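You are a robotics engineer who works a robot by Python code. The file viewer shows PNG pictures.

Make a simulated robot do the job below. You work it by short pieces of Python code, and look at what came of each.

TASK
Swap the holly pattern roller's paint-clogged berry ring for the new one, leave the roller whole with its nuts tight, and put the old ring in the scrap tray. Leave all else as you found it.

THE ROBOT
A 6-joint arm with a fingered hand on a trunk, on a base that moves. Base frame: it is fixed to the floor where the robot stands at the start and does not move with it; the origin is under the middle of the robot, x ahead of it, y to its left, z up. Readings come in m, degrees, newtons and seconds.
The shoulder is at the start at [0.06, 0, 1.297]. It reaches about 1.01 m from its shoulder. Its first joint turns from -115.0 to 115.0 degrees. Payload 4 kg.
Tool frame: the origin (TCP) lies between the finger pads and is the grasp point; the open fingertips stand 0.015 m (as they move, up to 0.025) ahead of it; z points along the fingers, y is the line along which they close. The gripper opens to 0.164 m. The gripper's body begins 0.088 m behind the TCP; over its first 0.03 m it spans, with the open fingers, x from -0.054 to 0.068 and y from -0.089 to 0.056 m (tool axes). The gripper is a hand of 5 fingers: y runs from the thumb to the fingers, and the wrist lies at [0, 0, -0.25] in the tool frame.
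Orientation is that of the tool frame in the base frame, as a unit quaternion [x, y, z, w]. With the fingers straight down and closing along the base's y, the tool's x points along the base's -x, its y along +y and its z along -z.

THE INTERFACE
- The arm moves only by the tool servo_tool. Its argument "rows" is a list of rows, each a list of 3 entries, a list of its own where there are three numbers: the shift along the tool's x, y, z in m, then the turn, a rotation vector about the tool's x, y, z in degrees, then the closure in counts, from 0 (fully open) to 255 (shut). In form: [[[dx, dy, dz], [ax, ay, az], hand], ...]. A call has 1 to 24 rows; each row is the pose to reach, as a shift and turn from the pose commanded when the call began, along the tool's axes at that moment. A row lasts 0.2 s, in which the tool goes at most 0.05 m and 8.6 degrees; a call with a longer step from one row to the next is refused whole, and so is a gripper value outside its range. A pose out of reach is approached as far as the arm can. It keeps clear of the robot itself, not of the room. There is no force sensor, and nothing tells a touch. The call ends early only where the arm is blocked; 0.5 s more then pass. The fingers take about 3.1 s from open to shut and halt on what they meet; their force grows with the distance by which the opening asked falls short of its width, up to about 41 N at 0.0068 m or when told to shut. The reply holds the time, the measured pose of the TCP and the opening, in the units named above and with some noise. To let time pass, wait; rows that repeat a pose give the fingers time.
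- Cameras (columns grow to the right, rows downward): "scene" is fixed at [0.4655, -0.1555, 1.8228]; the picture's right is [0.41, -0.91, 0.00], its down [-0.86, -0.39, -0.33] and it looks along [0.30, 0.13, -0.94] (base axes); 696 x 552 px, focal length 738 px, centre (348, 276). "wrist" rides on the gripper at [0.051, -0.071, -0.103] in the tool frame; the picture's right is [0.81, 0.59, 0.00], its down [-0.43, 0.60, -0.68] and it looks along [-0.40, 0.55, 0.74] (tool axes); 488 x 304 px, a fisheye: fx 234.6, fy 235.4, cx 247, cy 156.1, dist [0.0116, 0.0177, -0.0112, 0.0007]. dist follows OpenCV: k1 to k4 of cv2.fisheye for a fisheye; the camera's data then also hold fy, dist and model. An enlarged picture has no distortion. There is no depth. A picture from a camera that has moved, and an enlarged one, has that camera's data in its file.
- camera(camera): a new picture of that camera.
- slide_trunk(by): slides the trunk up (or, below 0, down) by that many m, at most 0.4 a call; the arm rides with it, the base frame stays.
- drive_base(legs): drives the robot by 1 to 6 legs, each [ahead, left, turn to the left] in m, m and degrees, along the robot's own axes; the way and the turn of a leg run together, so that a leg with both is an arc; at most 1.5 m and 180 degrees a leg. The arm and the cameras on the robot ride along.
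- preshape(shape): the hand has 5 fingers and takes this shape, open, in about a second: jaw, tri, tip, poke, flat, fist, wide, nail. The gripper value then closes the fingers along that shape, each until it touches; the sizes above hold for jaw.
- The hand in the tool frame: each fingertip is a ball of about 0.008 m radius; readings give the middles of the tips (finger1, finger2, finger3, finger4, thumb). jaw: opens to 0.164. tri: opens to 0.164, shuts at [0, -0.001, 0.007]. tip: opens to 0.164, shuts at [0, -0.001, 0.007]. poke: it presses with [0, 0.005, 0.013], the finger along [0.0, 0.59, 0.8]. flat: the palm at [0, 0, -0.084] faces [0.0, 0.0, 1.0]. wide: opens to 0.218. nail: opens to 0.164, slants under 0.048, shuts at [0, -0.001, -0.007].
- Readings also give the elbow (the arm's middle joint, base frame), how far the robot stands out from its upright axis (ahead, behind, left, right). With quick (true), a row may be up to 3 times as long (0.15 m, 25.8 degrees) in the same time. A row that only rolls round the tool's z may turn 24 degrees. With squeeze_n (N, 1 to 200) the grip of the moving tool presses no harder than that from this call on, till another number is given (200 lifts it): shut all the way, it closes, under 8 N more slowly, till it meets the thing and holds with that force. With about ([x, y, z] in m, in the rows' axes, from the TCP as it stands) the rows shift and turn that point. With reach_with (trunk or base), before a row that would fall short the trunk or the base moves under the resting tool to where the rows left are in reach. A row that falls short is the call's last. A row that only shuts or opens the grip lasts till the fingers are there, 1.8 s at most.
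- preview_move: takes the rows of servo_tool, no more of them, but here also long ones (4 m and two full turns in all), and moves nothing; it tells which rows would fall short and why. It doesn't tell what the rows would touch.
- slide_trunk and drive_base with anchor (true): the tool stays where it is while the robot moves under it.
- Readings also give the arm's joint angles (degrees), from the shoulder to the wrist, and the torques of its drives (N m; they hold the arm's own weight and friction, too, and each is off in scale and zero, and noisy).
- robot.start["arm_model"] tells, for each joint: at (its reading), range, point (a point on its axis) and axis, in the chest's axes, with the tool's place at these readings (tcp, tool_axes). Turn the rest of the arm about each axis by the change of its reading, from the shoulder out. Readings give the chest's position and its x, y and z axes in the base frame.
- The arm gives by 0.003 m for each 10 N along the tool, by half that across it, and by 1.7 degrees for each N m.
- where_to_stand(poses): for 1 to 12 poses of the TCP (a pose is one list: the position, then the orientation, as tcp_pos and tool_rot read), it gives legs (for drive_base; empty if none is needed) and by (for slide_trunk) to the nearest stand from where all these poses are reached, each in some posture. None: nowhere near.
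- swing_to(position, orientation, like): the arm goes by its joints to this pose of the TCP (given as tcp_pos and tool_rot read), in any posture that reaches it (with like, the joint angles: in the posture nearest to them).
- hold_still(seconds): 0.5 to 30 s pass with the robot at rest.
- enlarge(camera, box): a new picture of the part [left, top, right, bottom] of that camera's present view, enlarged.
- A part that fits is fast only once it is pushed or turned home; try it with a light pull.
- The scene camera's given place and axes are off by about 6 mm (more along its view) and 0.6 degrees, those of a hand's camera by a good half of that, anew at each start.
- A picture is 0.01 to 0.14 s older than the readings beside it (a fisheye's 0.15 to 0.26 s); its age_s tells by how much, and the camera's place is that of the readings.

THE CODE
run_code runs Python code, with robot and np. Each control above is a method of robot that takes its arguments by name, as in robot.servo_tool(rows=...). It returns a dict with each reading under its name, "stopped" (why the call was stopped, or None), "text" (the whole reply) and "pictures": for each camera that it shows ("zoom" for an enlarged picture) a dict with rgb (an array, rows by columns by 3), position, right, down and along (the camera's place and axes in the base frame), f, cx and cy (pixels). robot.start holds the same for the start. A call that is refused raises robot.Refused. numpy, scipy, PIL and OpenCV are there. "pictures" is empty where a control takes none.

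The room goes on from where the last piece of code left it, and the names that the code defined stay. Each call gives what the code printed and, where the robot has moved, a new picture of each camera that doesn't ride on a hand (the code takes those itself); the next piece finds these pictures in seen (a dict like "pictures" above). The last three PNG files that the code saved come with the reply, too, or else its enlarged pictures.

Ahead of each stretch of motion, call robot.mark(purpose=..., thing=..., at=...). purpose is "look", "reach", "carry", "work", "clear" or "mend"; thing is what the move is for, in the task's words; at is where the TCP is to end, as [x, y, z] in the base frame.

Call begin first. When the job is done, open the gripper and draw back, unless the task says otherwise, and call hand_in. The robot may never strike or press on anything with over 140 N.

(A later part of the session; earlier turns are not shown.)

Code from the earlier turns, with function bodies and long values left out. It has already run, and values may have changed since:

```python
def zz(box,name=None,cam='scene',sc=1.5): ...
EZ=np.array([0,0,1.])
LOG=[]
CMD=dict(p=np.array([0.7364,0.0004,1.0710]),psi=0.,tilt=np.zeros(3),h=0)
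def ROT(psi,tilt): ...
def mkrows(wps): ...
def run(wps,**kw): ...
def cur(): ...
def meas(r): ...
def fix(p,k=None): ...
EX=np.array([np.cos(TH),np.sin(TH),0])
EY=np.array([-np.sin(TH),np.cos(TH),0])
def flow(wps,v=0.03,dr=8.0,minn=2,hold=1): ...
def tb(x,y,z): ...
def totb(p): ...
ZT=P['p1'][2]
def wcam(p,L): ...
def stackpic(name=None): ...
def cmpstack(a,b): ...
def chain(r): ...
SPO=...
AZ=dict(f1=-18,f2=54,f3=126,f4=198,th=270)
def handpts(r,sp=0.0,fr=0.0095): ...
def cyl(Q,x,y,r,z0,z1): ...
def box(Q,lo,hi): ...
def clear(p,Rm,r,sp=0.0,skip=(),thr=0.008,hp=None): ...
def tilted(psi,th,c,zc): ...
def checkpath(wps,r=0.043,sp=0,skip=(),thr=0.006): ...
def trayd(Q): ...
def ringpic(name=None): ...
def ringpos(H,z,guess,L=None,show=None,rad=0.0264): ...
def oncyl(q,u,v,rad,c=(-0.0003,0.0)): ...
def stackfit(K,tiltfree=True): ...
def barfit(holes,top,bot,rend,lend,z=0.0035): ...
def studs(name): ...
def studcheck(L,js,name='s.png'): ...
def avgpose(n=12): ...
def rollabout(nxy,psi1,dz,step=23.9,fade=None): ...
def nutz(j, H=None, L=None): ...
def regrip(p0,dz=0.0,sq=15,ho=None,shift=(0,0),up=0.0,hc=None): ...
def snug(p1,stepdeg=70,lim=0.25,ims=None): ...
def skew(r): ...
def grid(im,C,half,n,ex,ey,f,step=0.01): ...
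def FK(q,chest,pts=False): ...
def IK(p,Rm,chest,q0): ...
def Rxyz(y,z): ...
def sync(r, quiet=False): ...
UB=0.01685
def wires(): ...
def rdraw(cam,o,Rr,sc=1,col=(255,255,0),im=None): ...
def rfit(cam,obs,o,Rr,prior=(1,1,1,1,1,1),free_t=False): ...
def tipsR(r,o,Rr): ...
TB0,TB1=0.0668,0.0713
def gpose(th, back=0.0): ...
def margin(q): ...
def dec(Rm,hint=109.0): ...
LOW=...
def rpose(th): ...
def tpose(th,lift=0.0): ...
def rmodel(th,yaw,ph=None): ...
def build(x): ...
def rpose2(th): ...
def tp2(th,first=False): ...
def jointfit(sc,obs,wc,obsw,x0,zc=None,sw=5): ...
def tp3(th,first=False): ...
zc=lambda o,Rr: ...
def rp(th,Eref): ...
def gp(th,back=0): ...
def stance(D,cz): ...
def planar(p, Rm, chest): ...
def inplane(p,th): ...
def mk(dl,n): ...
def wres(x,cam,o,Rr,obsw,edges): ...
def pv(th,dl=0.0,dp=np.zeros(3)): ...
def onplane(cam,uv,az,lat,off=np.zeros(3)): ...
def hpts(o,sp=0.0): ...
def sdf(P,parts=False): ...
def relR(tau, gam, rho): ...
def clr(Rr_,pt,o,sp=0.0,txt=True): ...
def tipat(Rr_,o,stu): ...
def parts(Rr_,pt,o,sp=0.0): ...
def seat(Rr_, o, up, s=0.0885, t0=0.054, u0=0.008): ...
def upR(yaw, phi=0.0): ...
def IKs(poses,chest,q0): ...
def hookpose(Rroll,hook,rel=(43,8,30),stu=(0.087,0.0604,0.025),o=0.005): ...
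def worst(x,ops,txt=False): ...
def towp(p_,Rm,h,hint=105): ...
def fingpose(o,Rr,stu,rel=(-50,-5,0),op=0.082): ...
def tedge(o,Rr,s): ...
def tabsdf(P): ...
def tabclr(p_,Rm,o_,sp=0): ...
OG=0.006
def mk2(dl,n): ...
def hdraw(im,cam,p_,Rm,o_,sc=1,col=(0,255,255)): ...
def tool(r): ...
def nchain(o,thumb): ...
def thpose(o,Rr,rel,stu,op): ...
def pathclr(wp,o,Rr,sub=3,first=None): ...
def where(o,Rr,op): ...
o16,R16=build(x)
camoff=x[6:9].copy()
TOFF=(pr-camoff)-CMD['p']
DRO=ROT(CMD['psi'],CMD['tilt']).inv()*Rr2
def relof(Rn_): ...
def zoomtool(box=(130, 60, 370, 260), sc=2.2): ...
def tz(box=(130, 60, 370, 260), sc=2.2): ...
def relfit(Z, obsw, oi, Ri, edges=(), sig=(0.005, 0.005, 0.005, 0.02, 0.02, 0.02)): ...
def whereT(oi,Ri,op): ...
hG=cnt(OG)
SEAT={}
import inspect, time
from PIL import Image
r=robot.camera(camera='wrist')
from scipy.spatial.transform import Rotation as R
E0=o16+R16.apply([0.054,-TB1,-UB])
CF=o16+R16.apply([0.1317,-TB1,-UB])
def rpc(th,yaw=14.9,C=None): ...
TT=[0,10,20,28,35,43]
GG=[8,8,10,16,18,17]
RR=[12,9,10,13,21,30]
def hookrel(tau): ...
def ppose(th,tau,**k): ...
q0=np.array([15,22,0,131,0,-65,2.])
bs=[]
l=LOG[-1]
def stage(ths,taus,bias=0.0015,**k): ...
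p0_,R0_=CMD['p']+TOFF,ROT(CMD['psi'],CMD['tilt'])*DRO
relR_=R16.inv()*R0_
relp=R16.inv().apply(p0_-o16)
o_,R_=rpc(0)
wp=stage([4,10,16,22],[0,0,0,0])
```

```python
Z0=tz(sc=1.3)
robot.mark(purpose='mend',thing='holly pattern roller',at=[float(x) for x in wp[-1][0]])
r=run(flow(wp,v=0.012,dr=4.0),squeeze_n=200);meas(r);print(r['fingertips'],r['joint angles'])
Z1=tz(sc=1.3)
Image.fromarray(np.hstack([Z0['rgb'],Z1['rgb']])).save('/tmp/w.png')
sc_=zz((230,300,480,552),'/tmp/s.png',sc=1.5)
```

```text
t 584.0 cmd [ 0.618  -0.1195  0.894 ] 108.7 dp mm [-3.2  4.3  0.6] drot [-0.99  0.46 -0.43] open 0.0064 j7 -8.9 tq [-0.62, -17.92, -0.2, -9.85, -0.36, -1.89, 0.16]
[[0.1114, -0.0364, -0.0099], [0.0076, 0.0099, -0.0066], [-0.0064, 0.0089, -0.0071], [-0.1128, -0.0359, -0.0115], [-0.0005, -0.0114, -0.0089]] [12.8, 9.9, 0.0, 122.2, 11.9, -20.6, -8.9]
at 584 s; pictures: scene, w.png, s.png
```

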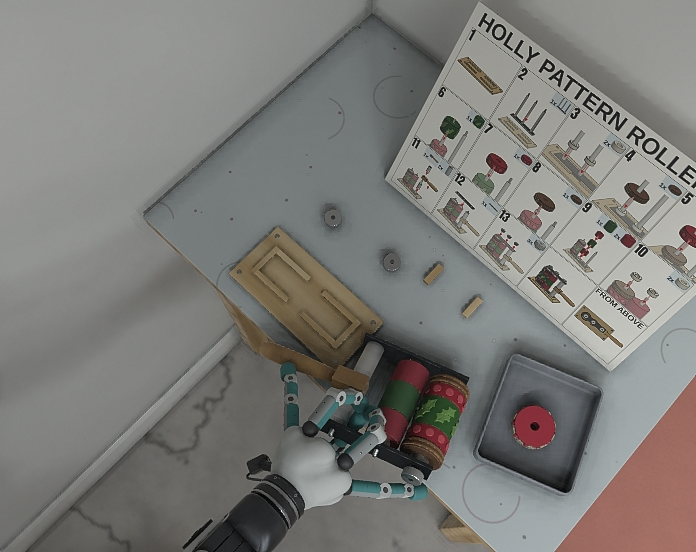

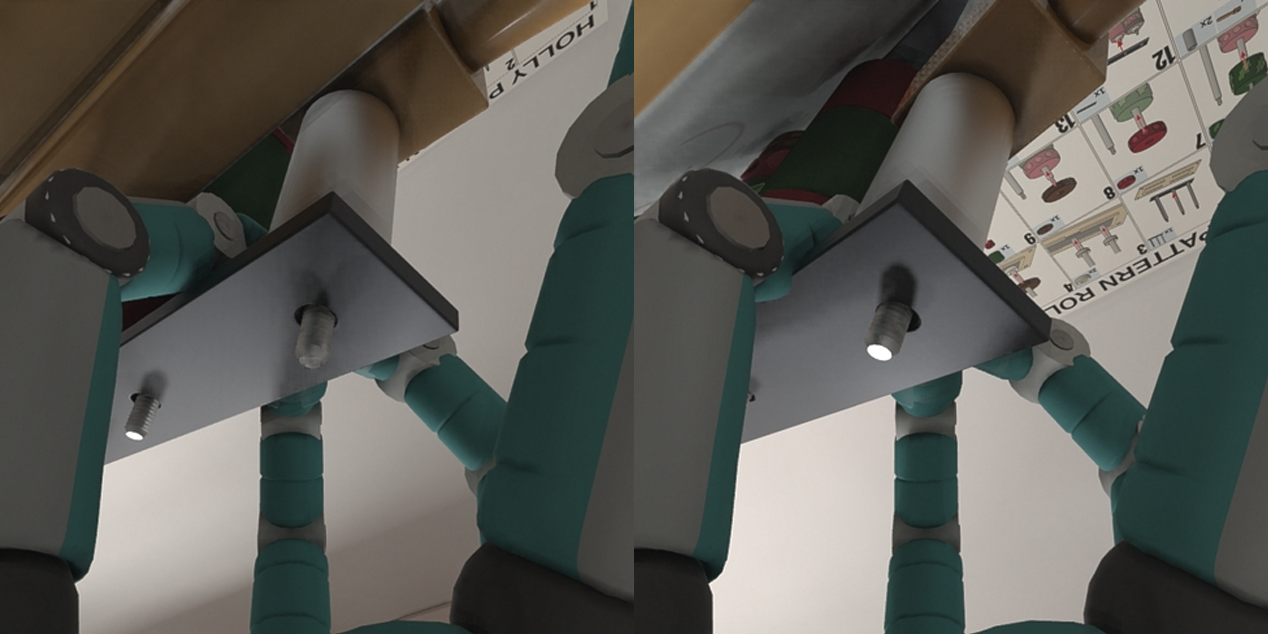

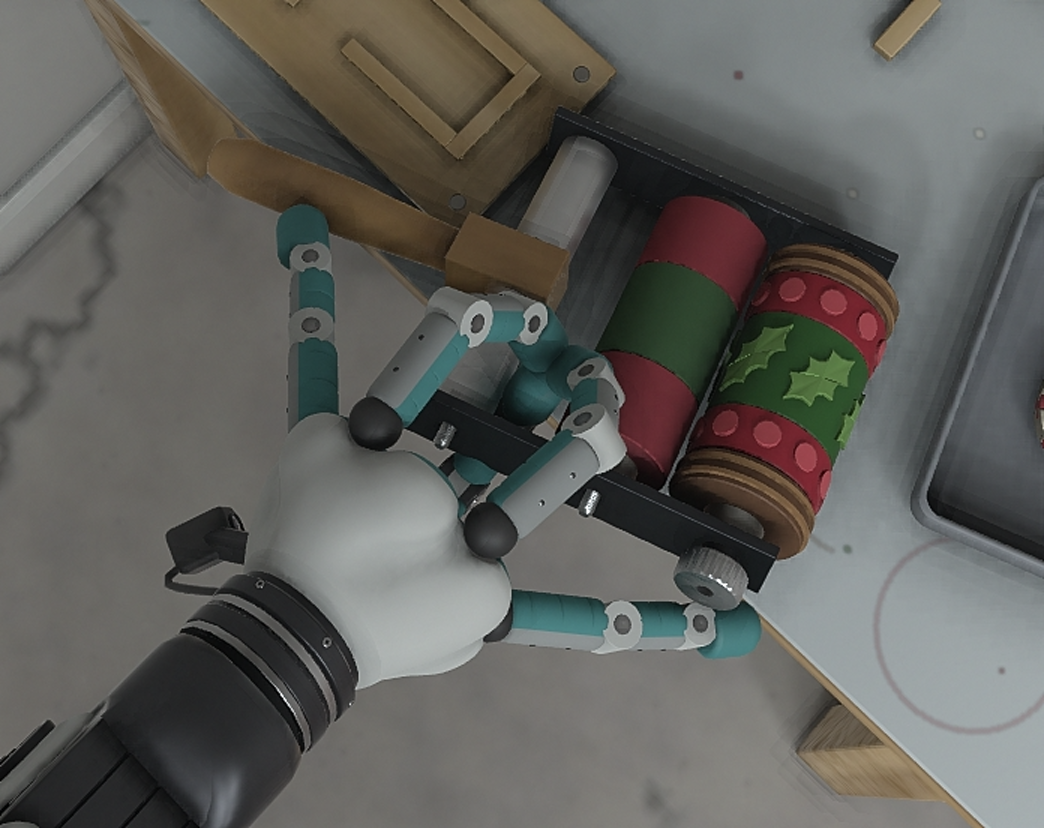

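```python
Ri0=relR_.inv();oi0=Ri0.apply(-relp)
obs0=[((0.1317,0.0713,-UB),(328,209)),((0.1317,0.0668,-UB),(332,192)),((0.1317,0.0713,UB),(458,330)),((0.1127,0.0802,0),(314,358)),((0.0524,0.0802,0),(134,435))]
obs1=[((0.1317,0.0713,-UB),(266,197)),((0.1317,0.0668,-UB),(269,181)),((0.1317,0.0713,UB),(415,341)),((0.1127,0.0802,0),(246,351))]
a0=relfit(Z0,obs0,oi0,Ri0);a1=relfit(Z1,obs1,*a0)
whereT(*a0,OG);whereT(*a1,OG)
Image.fromarray(np.hstack([rdraw(Z0,*a0),rdraw(Z1,*a1)])).save('/tmp/w.png')
pr,Rr2=tool(r);o17=pr-camoff+Rr2.apply(a1[0]);R17=Rr2*a1[1]
print(totb(o17),(R17.apply(LOW)+o17)[[62],2],(R17.apply(LOW)+o17)[:61,2].min())
Image.fromarray(rdraw(fix(sc_,'s'),o17,R17)).save('/tmp/s.png')
```

```text
shift [1.2 0.5 1.2] rot [ 0.35 -0.49 -0.39] cost 1.9
shift [-0.8  2.2 -7.7] rot [-2.26 -0.51  1.47] cost 10.5
rel [ 0.3  8.6 11.6] {'f1': [199.4, 29.2, -6.0], 'f2': [91.2, 47.9, 24.1], 'f3': [77.5, 50.7, 22.0], 'f4': [-16.2, 73.8, -38.5], 'th': [88.2, 49.6, -2.0]}
f1 han 6.8 | f2 tube 9.8 | f3 ink 0.9 | f4 nut0 6.7 | th tube 1.9 top 1.9 ink 3.4
rel [-1.8  7.6 13.3] {'f1': [200.9, 21.8, 0.9], 'f2': [93.4, 42.0, 32.7], 'f3': [79.8, 45.2, 30.9], 'f4': [-13.7, 73.1, -27.8], 'th': [90.3, 44.9, 6.8]}
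f1 han -1.2 | f2 tube 15.5 | f3 ink 8.8 | f4 nut0 -3.3 | th top -3.9 tube -1.9 ink 6.0
[-0.0151 -0.3082  0.8643] [0.8196] 0.8194577364367297
at 584 s; pictures: w.png, s.png
```

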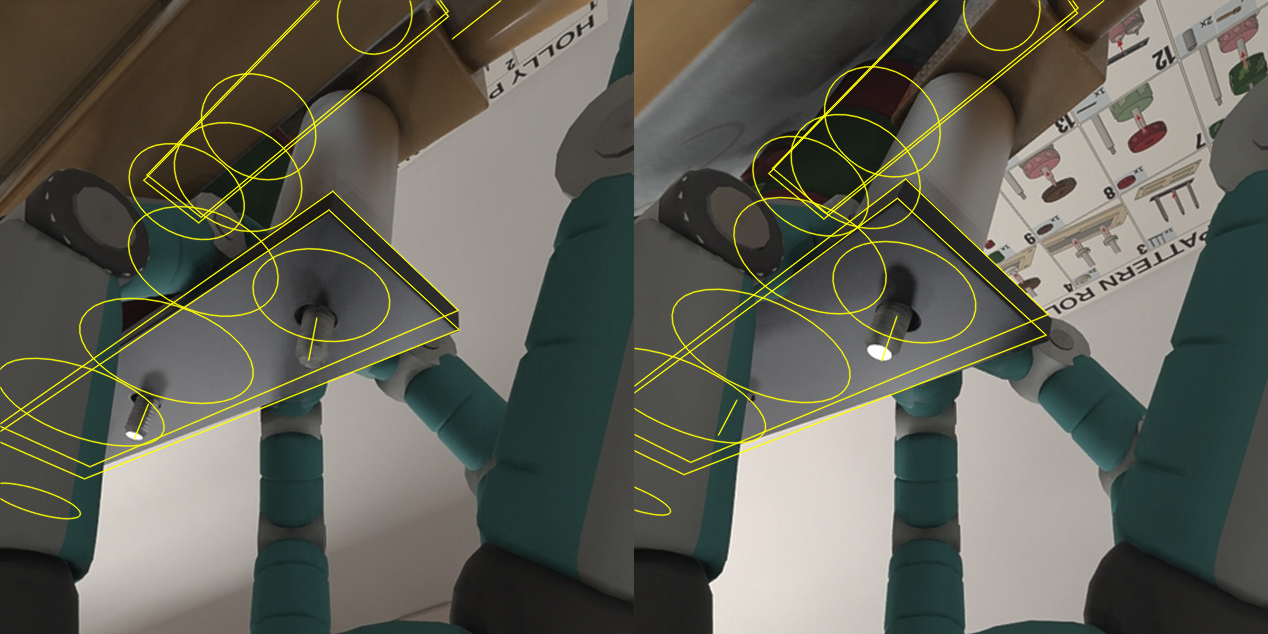

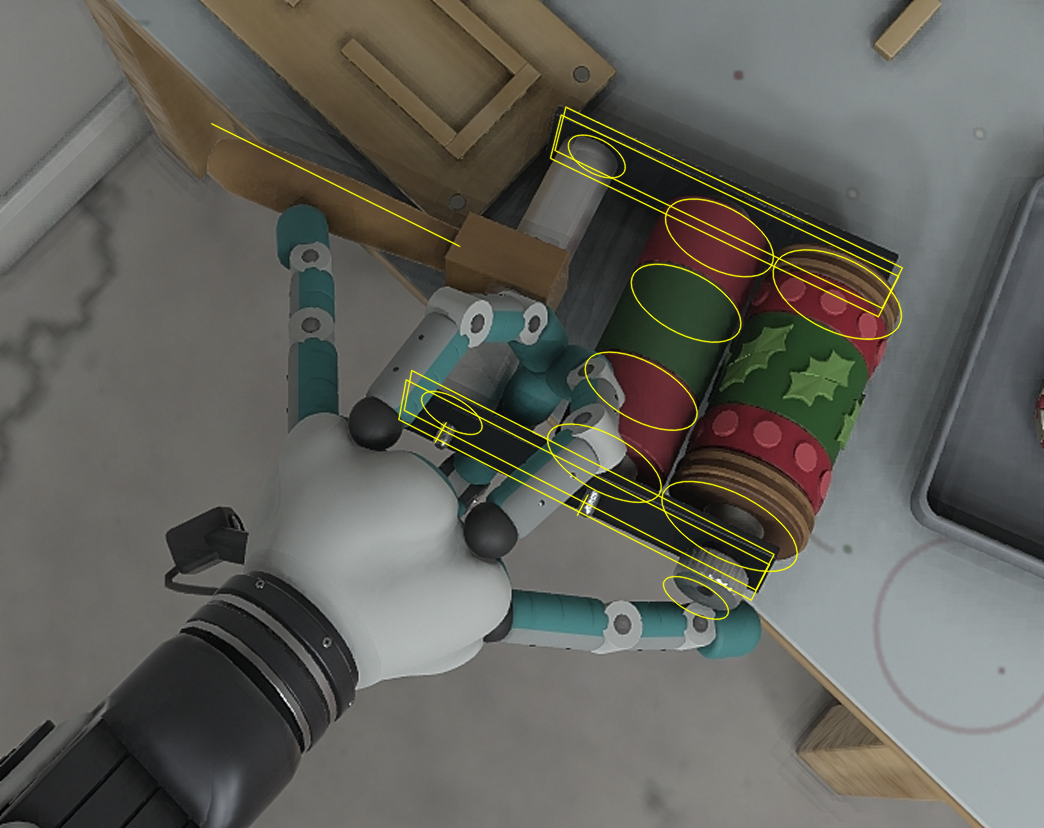

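```python
scf=fix(sc_,'s')
obsS=[((0.1317,-0.0713,UB),(557,108)),((-0.019,-0.0713,UB),(897,253)),((-0.019,0.0668,UB),(780,546)),((0.1127,0.0802,0),(441,443)),((0.0524,0.0802,0),(586,513)),((0,0.0879,0),(706,591)),((0.258,0,0),(208,157))]
def camT(Z,r):
    t,Rt=Z['tool'];q=dict(Z);q.update(position=t+Rt@Z['position'],right=Rt@Z['right'],down=Rt@Z['down'],along=Rt@Z['along']);return q
def zc(o,Rr):
    z=(Rr.apply(LOW)+o)[:,2];return [(z[62]-ZT)/0.0007,(z[:61].min()-ZT)/0.0007]
x17=jointfit(scf,obsS,camT(Z1,r),obs1,np.r_[-0.015,-0.308,np.radians([19,16,2]),0.863,0,0.002,0.001],zc=zc,sw=3)
o17,R17=build(x17);co=x17[6:9]
t_,Rt_=Z1['tool'];Rt_=R.from_matrix(Rt_)
oi=Rt_.inv().apply(o17+co-t_);Ri=Rt_.inv()*R17
whereT(oi,Ri,OG);whereT(oi,Ri,OG+0.005)
Image.fromarray(rdraw(scf,o17,R17)).save('/tmp/s.png')
Zw=tz((0,0,488,304),sc=2.0)
im=rdraw(Zw,oi,Ri);hdraw(im,Zw,np.zeros(3),R.identity(),OG+0.004)
Image.fromarray(im).save('/tmp/w.png')
print('far corner',totb(o17+R17.apply([0.1317,-TB1,-UB])))
```

```text
cost 11.7 [-0.0117 -0.3064] th,yaw,ph [19.25 18.05  2.43] z 0.8631 cam off [0.2 2.2 2.2]
rel [-1.7  8.5 15.6] {'f1': [198.3, 18.2, 2.2], 'f2': [91.2, 42.5, 32.4], 'f3': [77.8, 46.3, 30.4], 'f4': [-13.7, 78.1, -29.6], 'th': [88.6, 45.6, 6.5]}
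f1 han -4.6 | f2 tube 16.4 | f3 ink 7.1 | f4 nut0 -1.4 | th top -4.1 tube -0.5 ink 4.2
rel [-1.7  8.5 15.6] {'f1': [198.3, 18.2, 2.2], 'f2': [92.3, 42.0, 34.6], 'f3': [76.0, 46.6, 32.2], 'f4': [-13.7, 78.1, -29.6], 'th': [88.9, 45.7, 4.0]}
f1 han -4.6 | f2 tube 17.7 | f3 ink 7.4 | f4 nut0 -1.4 | th top -2.2 tube -0.4 ink 4.3
far corner [ 0.0048 -0.1634  0.8184]
at 584 s; pictures: s.png, w.png
```

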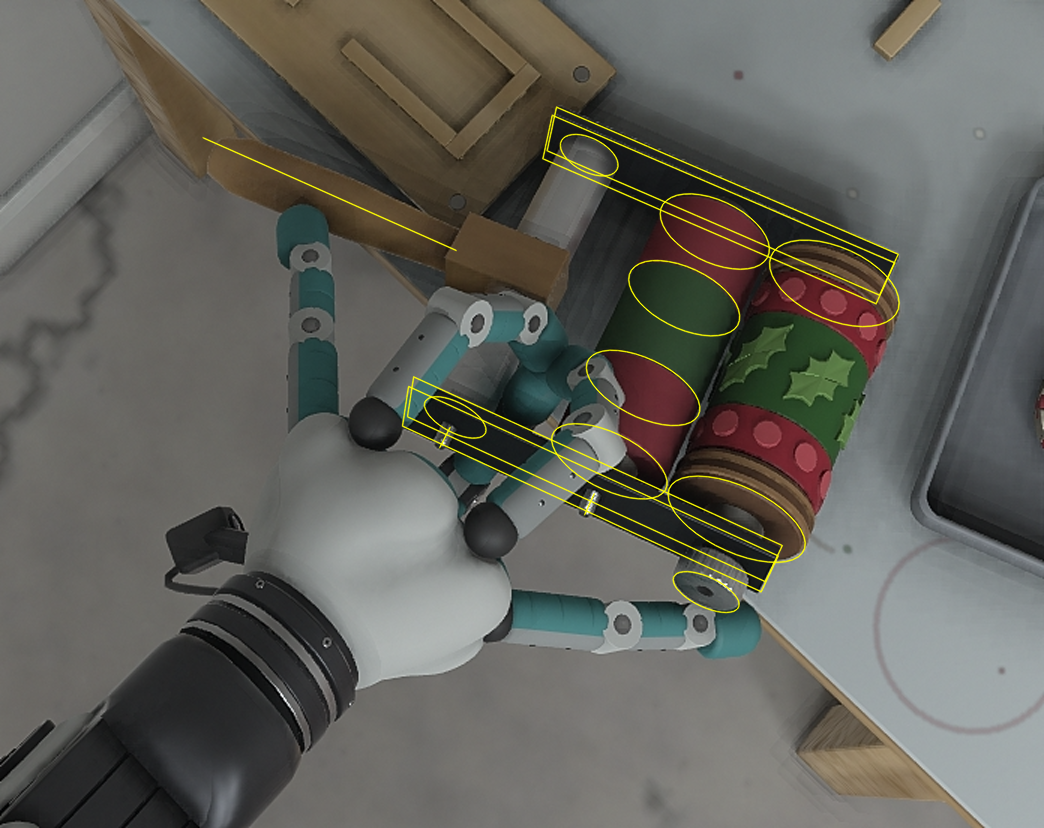

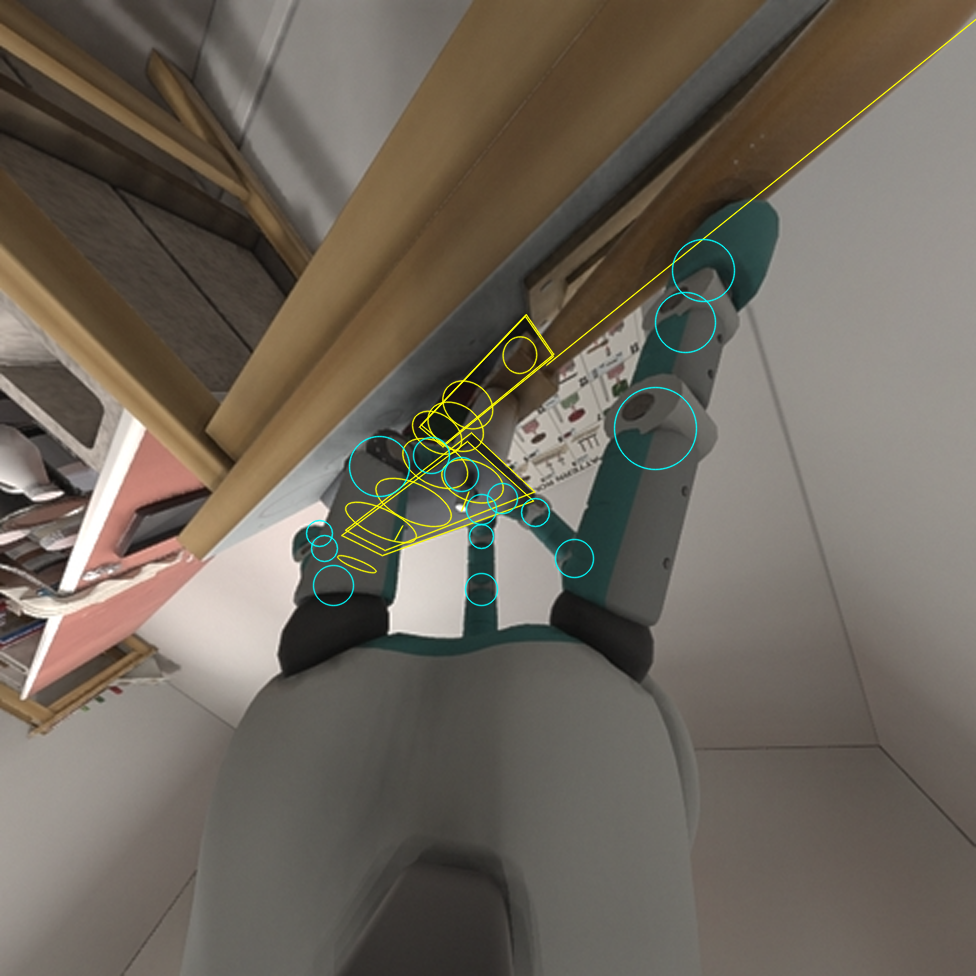

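```python
def transfer(tau=43):
    rel,stu=hookrel(tau);P_=[]
    for yaw,X,Y,z,phi in ((18,-0.01,-0.215,0.957,0),(18,-0.01,-0.215,1.0,32),(18,-0.01,-0.215,1.03,32),(45,-0.008,-0.19,1.03,32),(72,-0.006,-0.17,1.03,32),(99,-0.004,-0.15,1.03,32),(126,-0.002,-0.12,1.03,32),(153,0,-0.08,1.03,32),(180,0,-0.01,1.03,32),(180,0,-0.01,1.0,32),(180,0,-0.05,0.985,16),(180,0,-0.087,0.963,0)):
        P_.append(hookpose(upR(yaw,phi),tb(X,Y,z),rel,stu))
    return P_
for tau in (43,35):
  for ch in ([0.217,0,1.44],[0.217,-0.05,1.44],[0.217,-0.1,1.44],[0.25,0,1.44],[0.217,0,1.36]):
    print(tau,ch)
    for q,c in IKs(transfer(tau),np.array(ch),[10,60,0,120,40,-50,-30]): print('   ',q[[0,1,3,4,5,6]],c)
```

```text
43 [0.217, 0, 1.44]
    [ -3.8  71.3 119.9  44.3 -58.3 -30.3] 0.0
    [ 15.3  55.1 129.9  -0.6 -39.1   1.3] 0.0
    [ 15.3  49.5 133.   -0.6 -36.5   1.3] 0.0
    [ 19.1  49.7 131.3 -30.8 -34.8   0.6] 0.0
    [ 21.7  50.4 126.3 -65.7 -32.5   7. ] 0.0
    [  21.2   52.   119.  -101.   -34.7   17.6] 0.0
    [  16.8   54.4  110.4 -127.6  -41.5   23.4] 0.0
    [   9.7   57.6  101.1 -146.2  -50.2   22.8] 0.0
    [  -1.1   62.    89.9 -158.9  -59.4   19.3] 0.0
    [  -1.1   66.1   87.2 -158.5  -58.    18.7] 0.0
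    [   8.6   68.6   89.6 -148.2  -58.    -5.2] 0.0
    [  17.9   76.    85.  -141.7  -64.8  -25. ] 0.0
43 [0.217, -0.05, 1.44]
    [-12.9  71.2 119.   53.1 -56.4 -29.9] 0.0
    [  6.2  55.1 131.2   7.3 -40.4   2.8] 0.0
    [  6.2  49.5 134.3   7.7 -37.8   2.3] 0.0
    [ 10.4  49.5 133.1 -21.4 -36.5  -0.3] 0.0
    [ 13.9  50.  128.7 -55.  -33.2   3.5] 0.0
    [ 14.3  51.4 121.5 -91.5 -33.6  14.4] 0.0
    [  10.6   53.8  112.5 -121.2  -39.4   22.8] 0.0
    [   4.    57.2  102.3 -141.9  -48.4   24.4] 0.0
    [  -6.3   62.3   89.2 -155.8  -58.8   22.1] 0.0
    [  -6.3   66.4   86.5 -155.4  -57.5   21.4] 0.0
    [   3.2   68.2   90.7 -144.   -56.3   -3.7] 0.0
    [  12.5   75.1   87.8 -136.6  -62.3  -25. ] 0.0
43 [0.217, -0.1, 1.44]
    [-21.5  71.  117.   62.3 -54.1 -31.2] 0.0
    [ -3.2  55.1 131.4  15.4 -40.3   4.5] 0.0
    [ -3.2  49.5 134.5  16.2 -37.9   3.4] 0.0
    [  1.3  49.5 133.9 -12.6 -37.3   0.1] 0.0
    [  5.6  49.8 130.  -45.3 -33.9   1.8] 0.0
    [  7.   51.  123.  -82.3 -32.8  12.2] 0.0
    [   4.1   53.4  113.7 -114.9  -37.7   22.8] 0.0
    [  -1.8   57.1  102.5 -137.8  -47.    26.4] 0.0
    [ -11.3   63.    87.4 -153.   -58.7   25.2] 0.0
    [ -11.3   67.1   84.7 -152.6  -57.4   24.4] 0.0
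    [  -2.3   68.2   90.7 -139.9  -55.    -1.9] 0.0
    [   6.9   74.6   89.5 -131.4  -60.3  -24.7] 0.0
43 [0.25, 0, 1.44]
    [ -4.2  72.1 124.   42.8 -61.8 -26.3] 0.0
    [ 17.1  55.3 134.3  -2.  -43.6   0.8] 0.0
    [ 17.1  49.5 137.5  -2.1 -41.    0.9] 0.0
    [ 21.2  49.4 135.8 -29.9 -38.4  -3.2] 0.0
    [ 23.8  49.7 131.  -62.4 -34.3   0.5] 0.0
    [ 23.   50.8 124.  -97.2 -34.3  10.8] 0.0
    [  18.1   52.8  116.  -125.   -39.4   18.2] 0.0
    [  10.3   55.4  107.4 -144.6  -47.    19.5] 0.0
    [  -1.2   59.1   97.1 -157.8  -55.3   17.4] 0.0
    [  -1.2   63.4   94.4 -157.3  -53.8   16.7] 0.0
    [   9.1   66.4   96.3 -147.   -54.3   -8.3] 0.0
    [  19.    74.    91.5 -141.3  -61.5  -28.5] 0.0
43 [0.217, 0, 1.36]
    [ -3.8  57.2 129.9  46.2 -55.4 -33.8] 0.0
    [ 15.3  39.9 137.3  -0.7 -31.2   1.5] 0.0
    [ 15.3  34.  139.4  -0.8 -27.4   1.6] 0.0
    [ 19.1  34.5 137.5 -39.3 -27.5  10.5] 0.0
    [ 21.7  36.2 132.3 -78.7 -30.   22.2] 0.0
    [  21.2   38.9  124.6 -110.9  -36.8   29.9] 0.0
    [  16.8   42.4  115.8 -132.9  -45.8   30.7] 0.0
    [   9.7   46.4  106.4 -148.6  -55.2   26.8] 0.0
    [  -1.2   51.4   95.3 -159.8  -64.2   21.4] 0.0
    [  -1.1   55.3   93.6 -159.5  -62.2   20.5] 0.0
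    [   8.6   57.2   96.9 -149.4  -61.5   -2.8] 0.0
    [  17.8   64.1   94.2 -142.5  -67.   -23.2] 0.0
35 [0.217, 0, 1.44]
    [  0.9  66.2 121.6  39.7 -45.9 -26.2] 0.0
    [ 20.5  53.4 127.1 -21.2 -27.5  21. ] 0.0
    [ 20.5  48.  129.9 -23.2 -25.1  23.2] 0.0
    [ 21.3  48.6 126.4 -57.9 -24.   30.8] 0.0
    [ 20.7  49.9 120.8 -94.5 -26.2  42.3] 0.0
    [  18.1   51.8  114.2 -123.4  -32.4   48. ] 0.0
    [  12.6   54.2  107.2 -143.1  -40.    46.7] 0.0
    [   5.3   56.8  100.1 -157.3  -47.3   41.1] 0.0
    [  -5.3   60.3   91.2 -167.9  -54.5   34.3] 0.0
    [  -5.3   64.4   88.7 -167.6  -53.    33.9] 0.0
    [   4.8   64.9   93.8 -153.6  -48.6    7.4] 0.0
    [  15.    70.6   91.9 -142.3  -52.9  -17.1] 0.0
35 [0.217, -0.05, 1.44]
    [ -7.9  66.2 121.2  48.  -44.7 -25.4] 0.0
    [ 12.3  53.2 129.2 -12.4 -29.4  20.2] 0.0
    [ 12.3  47.7 132.1 -13.5 -26.8  21.5] 0.0
    [ 13.6  48.2 128.7 -46.1 -24.8  26.4] 0.0
    [ 13.7  49.3 123.3 -83.7 -25.2  38. ] 0.0
    [  11.7   51.2  116.4 -116.1  -30.3   46.8] 0.0
    [   6.6   53.6  108.7 -138.3  -38.    47.9] 0.0
    [  -0.4   56.6  100.5 -154.   -46.2   43.7] 0.0
    [ -10.4   60.9   89.7 -165.3  -54.8   37.5] 0.0
    [ -10.4   65.1   87.1 -165.   -53.3   37. ] 0.0
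    [  -0.8   64.8   94.1 -150.   -47.4    9.6] 0.0
    [   9.3   69.9   94.  -137.2  -50.8  -16.7] 0.0
35 [0.217, -0.1, 1.44]
    [-16.4  66.2 119.7  57.  -43.1 -26.3] 0.0
    [  3.6  53.2 130.2  -4.1 -30.4  20.8] 0.0
    [  3.5  47.6 133.1  -4.5 -27.7  21.2] 0.0
    [  5.4  48.  130.  -35.9 -25.3  24. ] 0.0
    [  6.3  49.  124.7 -73.6 -24.6  35. ] 0.0
    [   4.9   50.8  117.7 -109.   -28.7   46.2] 0.0
    [   0.5   53.4  109.3 -133.9  -36.4   49.7] 0.0
    [  -6.    56.8   99.9 -150.8  -45.5   46.6] 0.0
    [ -15.3   62.    87.1 -162.9  -55.6   40.9] 0.0
    [ -15.3   66.1   84.5 -162.6  -54.1   40.4] 0.0
    [  -6.3   65.    93.5 -146.6  -46.7   12.2] 0.0
    [   3.5   69.6   95.1 -132.1  -49.1  -16. ] 0.0
35 [0.25, 0, 1.44]
    [  1.   66.7 125.9  37.  -49.6 -22.2] 0.0
    [ 22.7  53.1 131.6 -20.5 -31.4  17.7] 0.0
    [ 22.7  47.4 134.6 -22.3 -28.8  19.7] 0.0
    [ 23.3  47.8 131.1 -53.1 -26.3  23.3] 0.0
    [ 22.5  48.7 125.8 -88.5 -26.3  33.6] 0.0
    [  19.5   50.3  119.6 -119.2  -30.6   41.4] 0.0
    [  13.6   52.2  113.1 -140.6  -37.    42.4] 0.0
    [   5.6   54.4  106.5 -156.   -43.6   38.6] 0.0
    [  -5.6   57.5   98.3 -167.   -50.3   33.3] 0.0
    [  -5.6   61.7   95.8 -166.6  -48.6   32.8] 0.0
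    [   5.1   62.7  100.4 -152.   -44.7    4.5] 0.0
    [  16.    68.7   98.1 -141.   -49.7  -20.8] 0.0
35 [0.217, 0, 1.36]
    [  0.9  52.  130.6  43.3 -42.  -31.1] 0.0
    [ 20.5  38.8 133.8 -28.7 -20.3  29.2] 0.0
    [ 20.5  33.2 135.7 -34.5 -17.1  35.3] 0.0
    [ 21.2  34.5 131.9 -77.2 -20.7  51.7] 0.0
    [  20.7   36.7  126.1 -109.7  -27.9   59.3] 0.0
    [  18.1   39.5  119.3 -131.7  -36.8   58.1] 0.0
    [  12.6   42.6  112.1 -147.2  -45.4   52.2] 0.0
    [   5.2   45.8  105.  -159.2  -52.9   44. ] 0.0
    [  -5.3   49.8   96.2 -168.6  -59.9   35.6] 0.0
    [  -5.3   53.7   94.7 -168.3  -57.6   35.1] 0.0
    [   4.7   53.6  100.4 -155.3  -52.8   10. ] 0.0
    [  15.    58.8  100.  -143.9  -55.9  -14.3] 0.0
at 584 s; pictures: none, as the robot has not moved
```

```python
from scipy.optimize import minimize
COM=np.array([0.055,0,0.])
def hand_pts(op,n=24):
    out={}
    for f,az in AZ.items():
        c=SPO+[[0.004,0.003],[0,0],[0,0],[0,0]] if f in('f1','f4') else nchain(op,f=='th')
        q=np.vstack([np.linspace(c[i],c[i+1],n) for i in range(3)]);a=np.radians(az)
        out[f]=(np.c_[q[:,0]*np.cos(a),q[:,0]*np.sin(a),q[:,1]],np.r_[[0.0082]*n,[0.0078]*n,[0.0095]*n])
    return out
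BASEP=np.vstack([LOW,[[0.1317,-TB1,UB]]])
def settle(p_,Rm,o,Rr,op=OG+0.005,floor=ZT,fr=0.0,anch=None):
    H=hand_pts(op);Q=np.vstack([Rm.apply(q)+p_ for q,_ in H.values()]);rad=np.concatenate([r_ for _,r_ in H.values()]);nm=np.repeat(list(H),len(Q)//5)
    c0=o+Rr.apply(COM);B0=Rr.apply(BASEP)+o;touch=B0[:,2]<floor+0.001
    def pose(x):
        Rq=R.from_rotvec(x[3:]/70)*Rr;return c0+x[:3]/1000-Rq.apply(COM),Rq
    def gaps(x):
        oo,Rq=pose(x);D=sdf(Rq.inv().apply(Q-oo),True);g=[];names=[]
        n=len(Q)//15
        for k,d in D.items():
            m=((d-rad)*1000).reshape(15,n).min(1);g.append(m)
        z=((Rq.apply(BASEP)+oo)[:,2]-floor)*1000
        return np.r_[np.concatenate(g),z[:60].min(),z[60:]],list(D)
    def E(x):
        g,_=gaps(x);oo,Rq=pose(x);e=9*x[2]+0.5*30*np.sum(np.minimum(g,0)**2)+0.002*np.sum(x**2)
        if fr and touch.any():
            d=((Rq.apply(BASEP)+oo)-B0)[touch,:2]*1000;e+=fr*np.mean(np.sqrt((d**2).sum(1)+0.05))
        return e
    so=minimize(E,np.zeros(6),method='BFGS',options=dict(eps=1e-3,gtol=1e-2,maxiter=150));g,ks=gaps(so.x);oo,Rq=pose(so.x)
    G=g[:15*len(ks)].reshape(len(ks),5,3);fn=list(H)
    con=['%s%d-%s %.1fN'%(fn[j],l,ks[i],-30*G[i,j,l]) for i,j,l in zip(*np.where(G<0))]
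    near=['%s-%s %.1f'%(fn[j],ks[i],G[i,j].min()) for i,j in zip(*np.where((G.min(2)>0)&(G.min(2)<4)))]
    return oo,Rq,con,near,-30*np.minimum(g[15*len(ks):],0)
def desc(o,Rr):
    s_,t_,u_=Rr.as_matrix().T;yaw=np.degrees(np.arctan2(-(s_@EX),s_@EY));phi=np.degrees(np.arcsin(s_[2]));th=np.degrees(np.arctan2(t_[2],u_[2]))
    return 'yaw %.1f phi %.1f th %.1f'%(yaw,phi,th)
def simpath(poses,o,Rr,floor=ZT,fr=1.0,op=OG+0.005,sub=3):
    prev=poses[0]
    for p_,Rm in poses:
        for k in range(1,sub+1):
            pp=prev[0]+(p_-prev[0])*k/sub;RR_=R.from_rotvec((Rm*prev[1].inv()).as_rotvec()*k/sub)*prev[1]
            if k==1: last=prev
            dR=RR_*last[1].inv();o2=pp+dR.apply(o-last[0]);R2=dR*Rr;last=(pp,RR_)
            if (Rr.apply(BASEP)+o)[:,2].min()>floor+0.002: o,Rr=o2,R2
            o,Rr,con,near,Nf=settle(pp,RR_,o,Rr,op,floor,fr)
        prev=(p_,Rm)
        Rn_=Rr.inv()*Rm;th_=Rn_.apply(hand_pts(op)['th'][0][0])+Rr.inv().apply(p_-o)
        print(desc(o,Rr),'rel',relof(Rn_).round(0),'th',(th_*1000).round(0),'far',totb(o+Rr.apply([0.1317,-TB1,-UB])).round(3),'near',totb(o+Rr.apply([-0.019,-TB1,-UB])).round(3),'\n      ',con,near,'N',Nf.round(1))
    return o,Rr
pnow=(t_-co,Rt_)
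CF=o17+R17.apply([0.1317,-TB1,-UB])
poses=[pnow]+[ppose(th,tau,yaw=17) for th,tau in ((30,0),(40,0),(48,3),(55,9),(62,15),(70,23),(77,30),(84,37),(90,43))]
t0=time.time();oe,Re=simpath(poses,o17,R17);print(time.time()-t0)
```

```text
yaw 16.5 phi -2.1 th 20.2 rel [-1.  8. 13.] th [85. 49.  1.] far [ 0.009 -0.162  0.818] near [ 0.052 -0.307  0.824] 
       ['th1-top 3.9N', 'f10-han 0.1N'] ['th-ink 1.8', 'f4-nut0 0.9'] N [ 4.  -0.  -0.   1.1 -0.  -0. ]
yaw 18.9 phi -1.0 th 28.4 rel [-1.  9. 13.] th [90. 52. -1.] far [ 0.004 -0.163  0.818] near [ 0.053 -0.306  0.821] 
       ['th1-top 3.6N'] ['th-tube 1.0', 'f1-han 3.7'] N [ 4.1 -0.  -0.   1.2 -0.  -0. ]
yaw 18.4 phi 0.0 th 38.3 rel [-2.  9. 13.] th [90. 53. -2.] far [ 0.005 -0.163  0.818] near [ 0.053 -0.306  0.818] 
       ['th0-top 1.3N', 'th1-top 3.0N'] ['th-tube 1.1'] N [-0.   3.6 -0.   1.4 -0.  -0. ]
yaw 18.2 phi 0.0 th 46.2 rel [ 1.  9. 12.] th [90. 54. -1.] far [ 0.006 -0.163  0.818] near [ 0.053 -0.306  0.818] 
       ['th0-top 2.3N', 'th1-top 2.2N'] ['th-tube 1.6'] N [-0.   3.6 -0.   1.4 -0.  -0. ]
yaw 18.0 phi 0.0 th 53.0 rel [ 7.  8. 10.] th [89. 56.  0.] far [ 0.006 -0.163  0.818] near [ 0.053 -0.306  0.818] 
       ['th0-top 1.7N', 'th1-top 2.1N'] ['th-tube 2.0'] N [-0.   3.7 -0.   1.8 -0.  -0. ]
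yaw 17.7 phi 0.0 th 59.9 rel [13.  9. 10.] th [89. 56.  2.] far [ 0.007 -0.163  0.818] near [ 0.053 -0.306  0.818] 
       ['th1-top 1.9N'] ['th-tube 2.1'] N [-0.   4.1 -0.   3.1 -0.  -0. ]
yaw 17.5 phi 0.0 th 67.7 rel [21. 12. 12.] th [88. 57.  7.] far [ 0.008 -0.162  0.818] near [ 0.053 -0.306  0.818] 
       ['th1-top 1.2N'] ['th-tube 1.4'] N [-0.   4.3 -0.   3.6 -0.  -0. ]
yaw 17.4 phi -0.0 th 74.5 rel [28. 16. 16.] th [88. 56. 13.] far [ 0.008 -0.162  0.818] near [ 0.053 -0.306  0.818] 
       ['th0-tube 0.7N', 'th1-top 0.1N'] [] N [-0.   4.  -0.   4.9 -0.  -0. ]
yaw 17.6 phi 0.0 th 86.8 rel [40. 19. 22.] th [87. 59.  9.] far [ 0.007 -0.162  0.818] near [ 0.053 -0.306  0.818] 
       ['th0-top 4.4N'] ['th-tube 2.0'] N [-0.   3.3 -0.   1.3 -0.  -0. ]
yaw 17.6 phi 0.0 th 90.0 rel [43. 18. 30.] th [87. 59. 20.] far [ 0.007 -0.162  0.818] near [ 0.053 -0.306  0.818] 
       [] ['th-tube 1.3', 'th-top 0.5'] N [-0.   2.6  1.9  1.9  1.3  1.3]
4.571533679962158
at 584 s; pictures: none, as the robot has not moved
```

```python
robot.mark(purpose='mend',thing='holly pattern roller',at=[float(x) for x in CMD['p']])
ra=r
r=robot.slide_trunk(by=0.28,anchor=True);sync(r);print((np.array(r['tcp_pos'])-ra['tcp_pos'])*1000,r['opening'],r['fingertips'])
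Z2=tz(sc=1.3)
if not r['stopped'] and np.linalg.norm(np.array(r['tcp_pos'])-ra['tcp_pos'])<0.005:
    r=robot.slide_trunk(by=0.27,anchor=True);sync(r);print((np.array(r['tcp_pos'])-ra['tcp_pos'])*1000,r['opening'],r['fingertips'])
Z3=tz(sc=1.3)
Image.fromarray(np.hstack([Z2['rgb'],Z3['rgb']])).save('/tmp/w.png')
sc_=zz((230,300,480,552),sc=1.5);scf=fix(sc_,'s');Image.fromarray(rdraw(scf,o17,R17)).save('/tmp/s.png')
```

```text
None t 588.8 tcp [0.6144, -0.1161, 0.8935] drot [-0.99  0.46 -0.43] base [-0.0794, 0.0498, -0.4] chest [-0.0802, 0.0509, 1.1697] [12.8, 48.8, 0.0, 117.6, 5.1, -54.5, -0.7]
[-0.4 -0.9 -1.1] 0.0055 [[0.1114, -0.0364, -0.0099], [0.0076, 0.0099, -0.0066], [-0.0064, 0.0089, -0.0071], [-0.1128, -0.0359, -0.0115], [-0.0001, -0.0113, -0.0074]]
None t 593.6 tcp [0.6144, -0.1158, 0.8921] drot [-0.65  0.55 -0.5 ] base [-0.0794, 0.0498, -0.4] chest [-0.0778, 0.0498, 1.4356] [12.8, 91.6, 0.0, 83.5, 4.7, -63.0, 0.1]
[-0.4 -0.6 -2.5] 0.0063 [[0.1113, -0.0369, -0.0097], [0.0076, 0.0099, -0.0066], [-0.0064, 0.0089, -0.0071], [-0.1128, -0.0359, -0.0115], [-0.0002, -0.0104, -0.0078]]
at 594 s; pictures: scene, w.png, s.png
```

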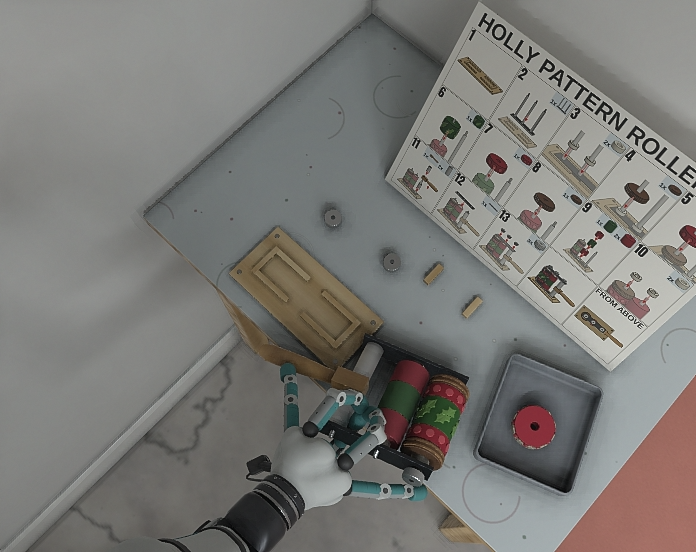

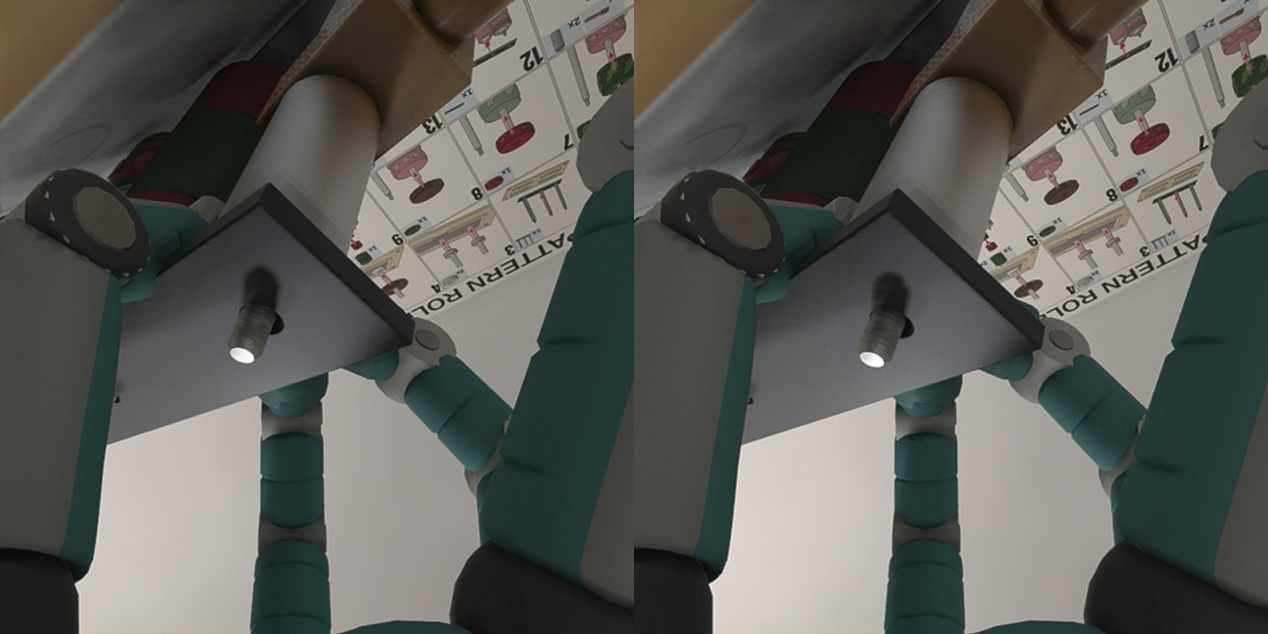

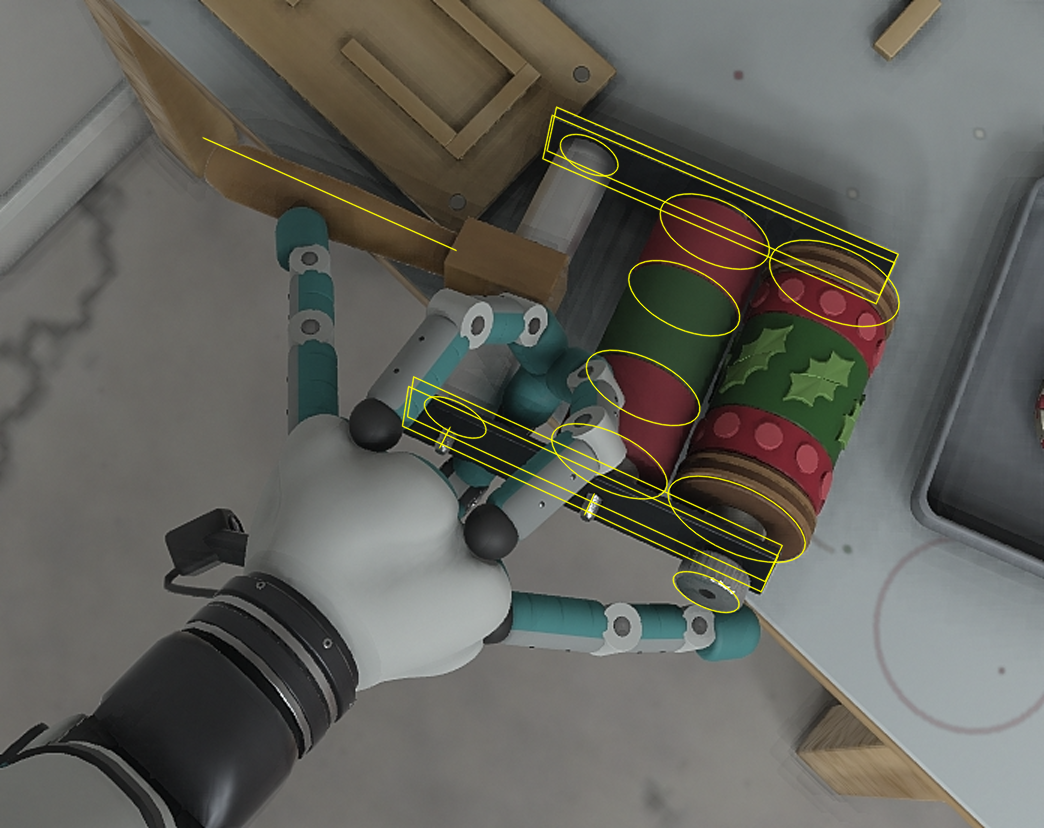

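```python
camoff=np.array([0.0003,0.0015,0.0012])
def retoff(r):
    global TOFF,DRO
    pr,Rr2=tool(r);TOFF=pr-camoff-CMD['p'];DRO=ROT(CMD['psi'],CMD['tilt']).inv()*Rr2;print('TOFF',(TOFF*1000).round(1),'DRO',np.degrees(DRO.as_rotvec()).round(2))
retoff(r)
poses=[]
for th,tau,dy in ((26,0,0),(34,0,-0.001),(41,0,-0.002),(48,2,-0.003),(54,8,-0.004)):
    poses.append(ppose(th,tau,yaw=18,C=CF+EY*dy))
wp=[towp(p_+EZ*0.0015,Rm,hG) for p_,Rm in poses]
for w_ in [cur()]+wp: print(w_)
ch=np.array(r['chest position'])
for q,c in IKs(poses,ch,r['joint angles']): print(q,c)
print()
q=IKs(poses,ch,r['joint angles'])[-1][0]
for f_ in (0.25,0.5,0.75,1):
    q,c=IK(*poses[-1],ch+f_*np.array([0.297,-0.10,0]),q);print(q,c)
fl=flow(wp,v=0.012,dr=4.0);print(len(fl));print(robot.preview_move(rows=mkrows(fl))['text'][:400])
```

```text
TOFF [-3.9  2.2 -3.1] DRO [-0.65  0.55 -0.5 ]
(array([ 0.618 , -0.1195,  0.894 ]), 108.70315785117678, array([-20.7035, -63.8405,   0.    ]), np.float64(246.0))
(array([ 0.6166, -0.1215,  0.9024]), np.float64(105.83854077052993), array([-16.3371, -60.4448,   0.    ]), 246)
(array([ 0.6276, -0.1234,  0.9136]), np.float64(105.87526544967945), array([-15.3666, -52.4033,   0.    ]), 246)
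(array([ 0.6387, -0.1247,  0.9224]), np.float64(105.29607509131448), array([-14.6868, -45.4909,   0.    ]), 246)
(array([ 0.6508, -0.1258,  0.9313]), np.float64(104.13982155958385), array([-13.9463, -40.7477,   0.    ]), 246)
(array([ 0.6617, -0.1265,  0.9405]), np.float64(102.71925672733431), array([-12.8669, -41.1768,   0.    ]), 246)
[ 15.1  88.1   0.   86.5  -0.6 -57.8   0.5] 0.0
[ 14.5  82.5   0.   88.    1.4 -45.8  -1. ] 0.0
[ 13.8  78.9   0.   87.1   4.5 -34.4  -4.1] 0.0
[ 13.4  76.8   0.   85.    7.6 -25.5  -8.2] 0.0
[ 13.7  76.1   0.   84.    4.9 -23.8  -7. ] 0.0

[ 12.8  71.8   0.   99.4   4.5 -34.8  -5.6] 0.0
[ 11.6  69.8   0.  112.1   4.8 -45.6  -4.4] 0.0
[  9.7  70.2   0.  122.7   5.7 -56.6  -2.8] 0.0
[  6.5  73.4   0.  131.4   7.5 -68.1  -0.1] 0.0
10
every row is in reach
fingertips at the last pose, as now bent (base frame): [[0.65, -0.006, 0.917], [0.661, -0.115, 0.953], [0.657, -0.128, 0.954], [0.598, -0.225, 0.932], [0.644, -0.119, 0.94]]
at 594 s; pictures: scene
```

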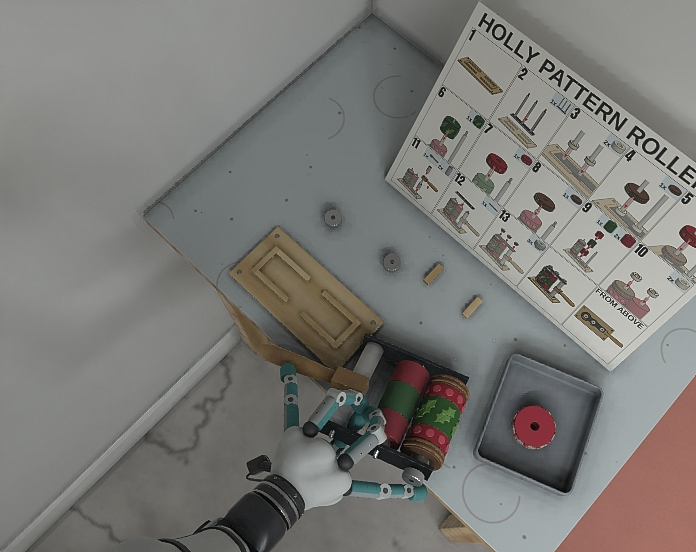

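```python
robot.mark(purpose='mend',thing='holly pattern roller',at=[float(x) for x in wp[-1][0]])
r=run(fl);meas(r);print(r['fingertips'],r['joint angles'])
Z1=tz(sc=1.8);Image.fromarray(Z1['rgb']).save('/tmp/w.png')
oN,RN=rpc(52.5,yaw=18,C=CF-EY*0.004)
sc_=zz((250,290,490,530),sc=1.5);scf=fix(sc_,'s');Image.fromarray(rdraw(scf,oN,RN)).save('/tmp/s.png')
```

```text
t 596.0 cmd [ 0.6617 -0.1265  0.9405] 102.7 dp mm [-4.   4.9  0.5] drot [-0.7   0.15 -0.38] open 0.0062 j7 -8.0 tq [0.11, -28.85, -0.13, -6.3, -0.17, -1.35, 0.03]
[[0.1113, -0.0369, -0.0097], [0.0076, 0.0099, -0.0066], [-0.0064, 0.0089, -0.0071], [-0.1128, -0.0359, -0.0115], [-0.0007, -0.0109, -0.0069]] [13.1, 75.3, 0.0, 84.6, 6.4, -23.8, -8.0]
at 596 s; pictures: scene, w.png, s.png
```

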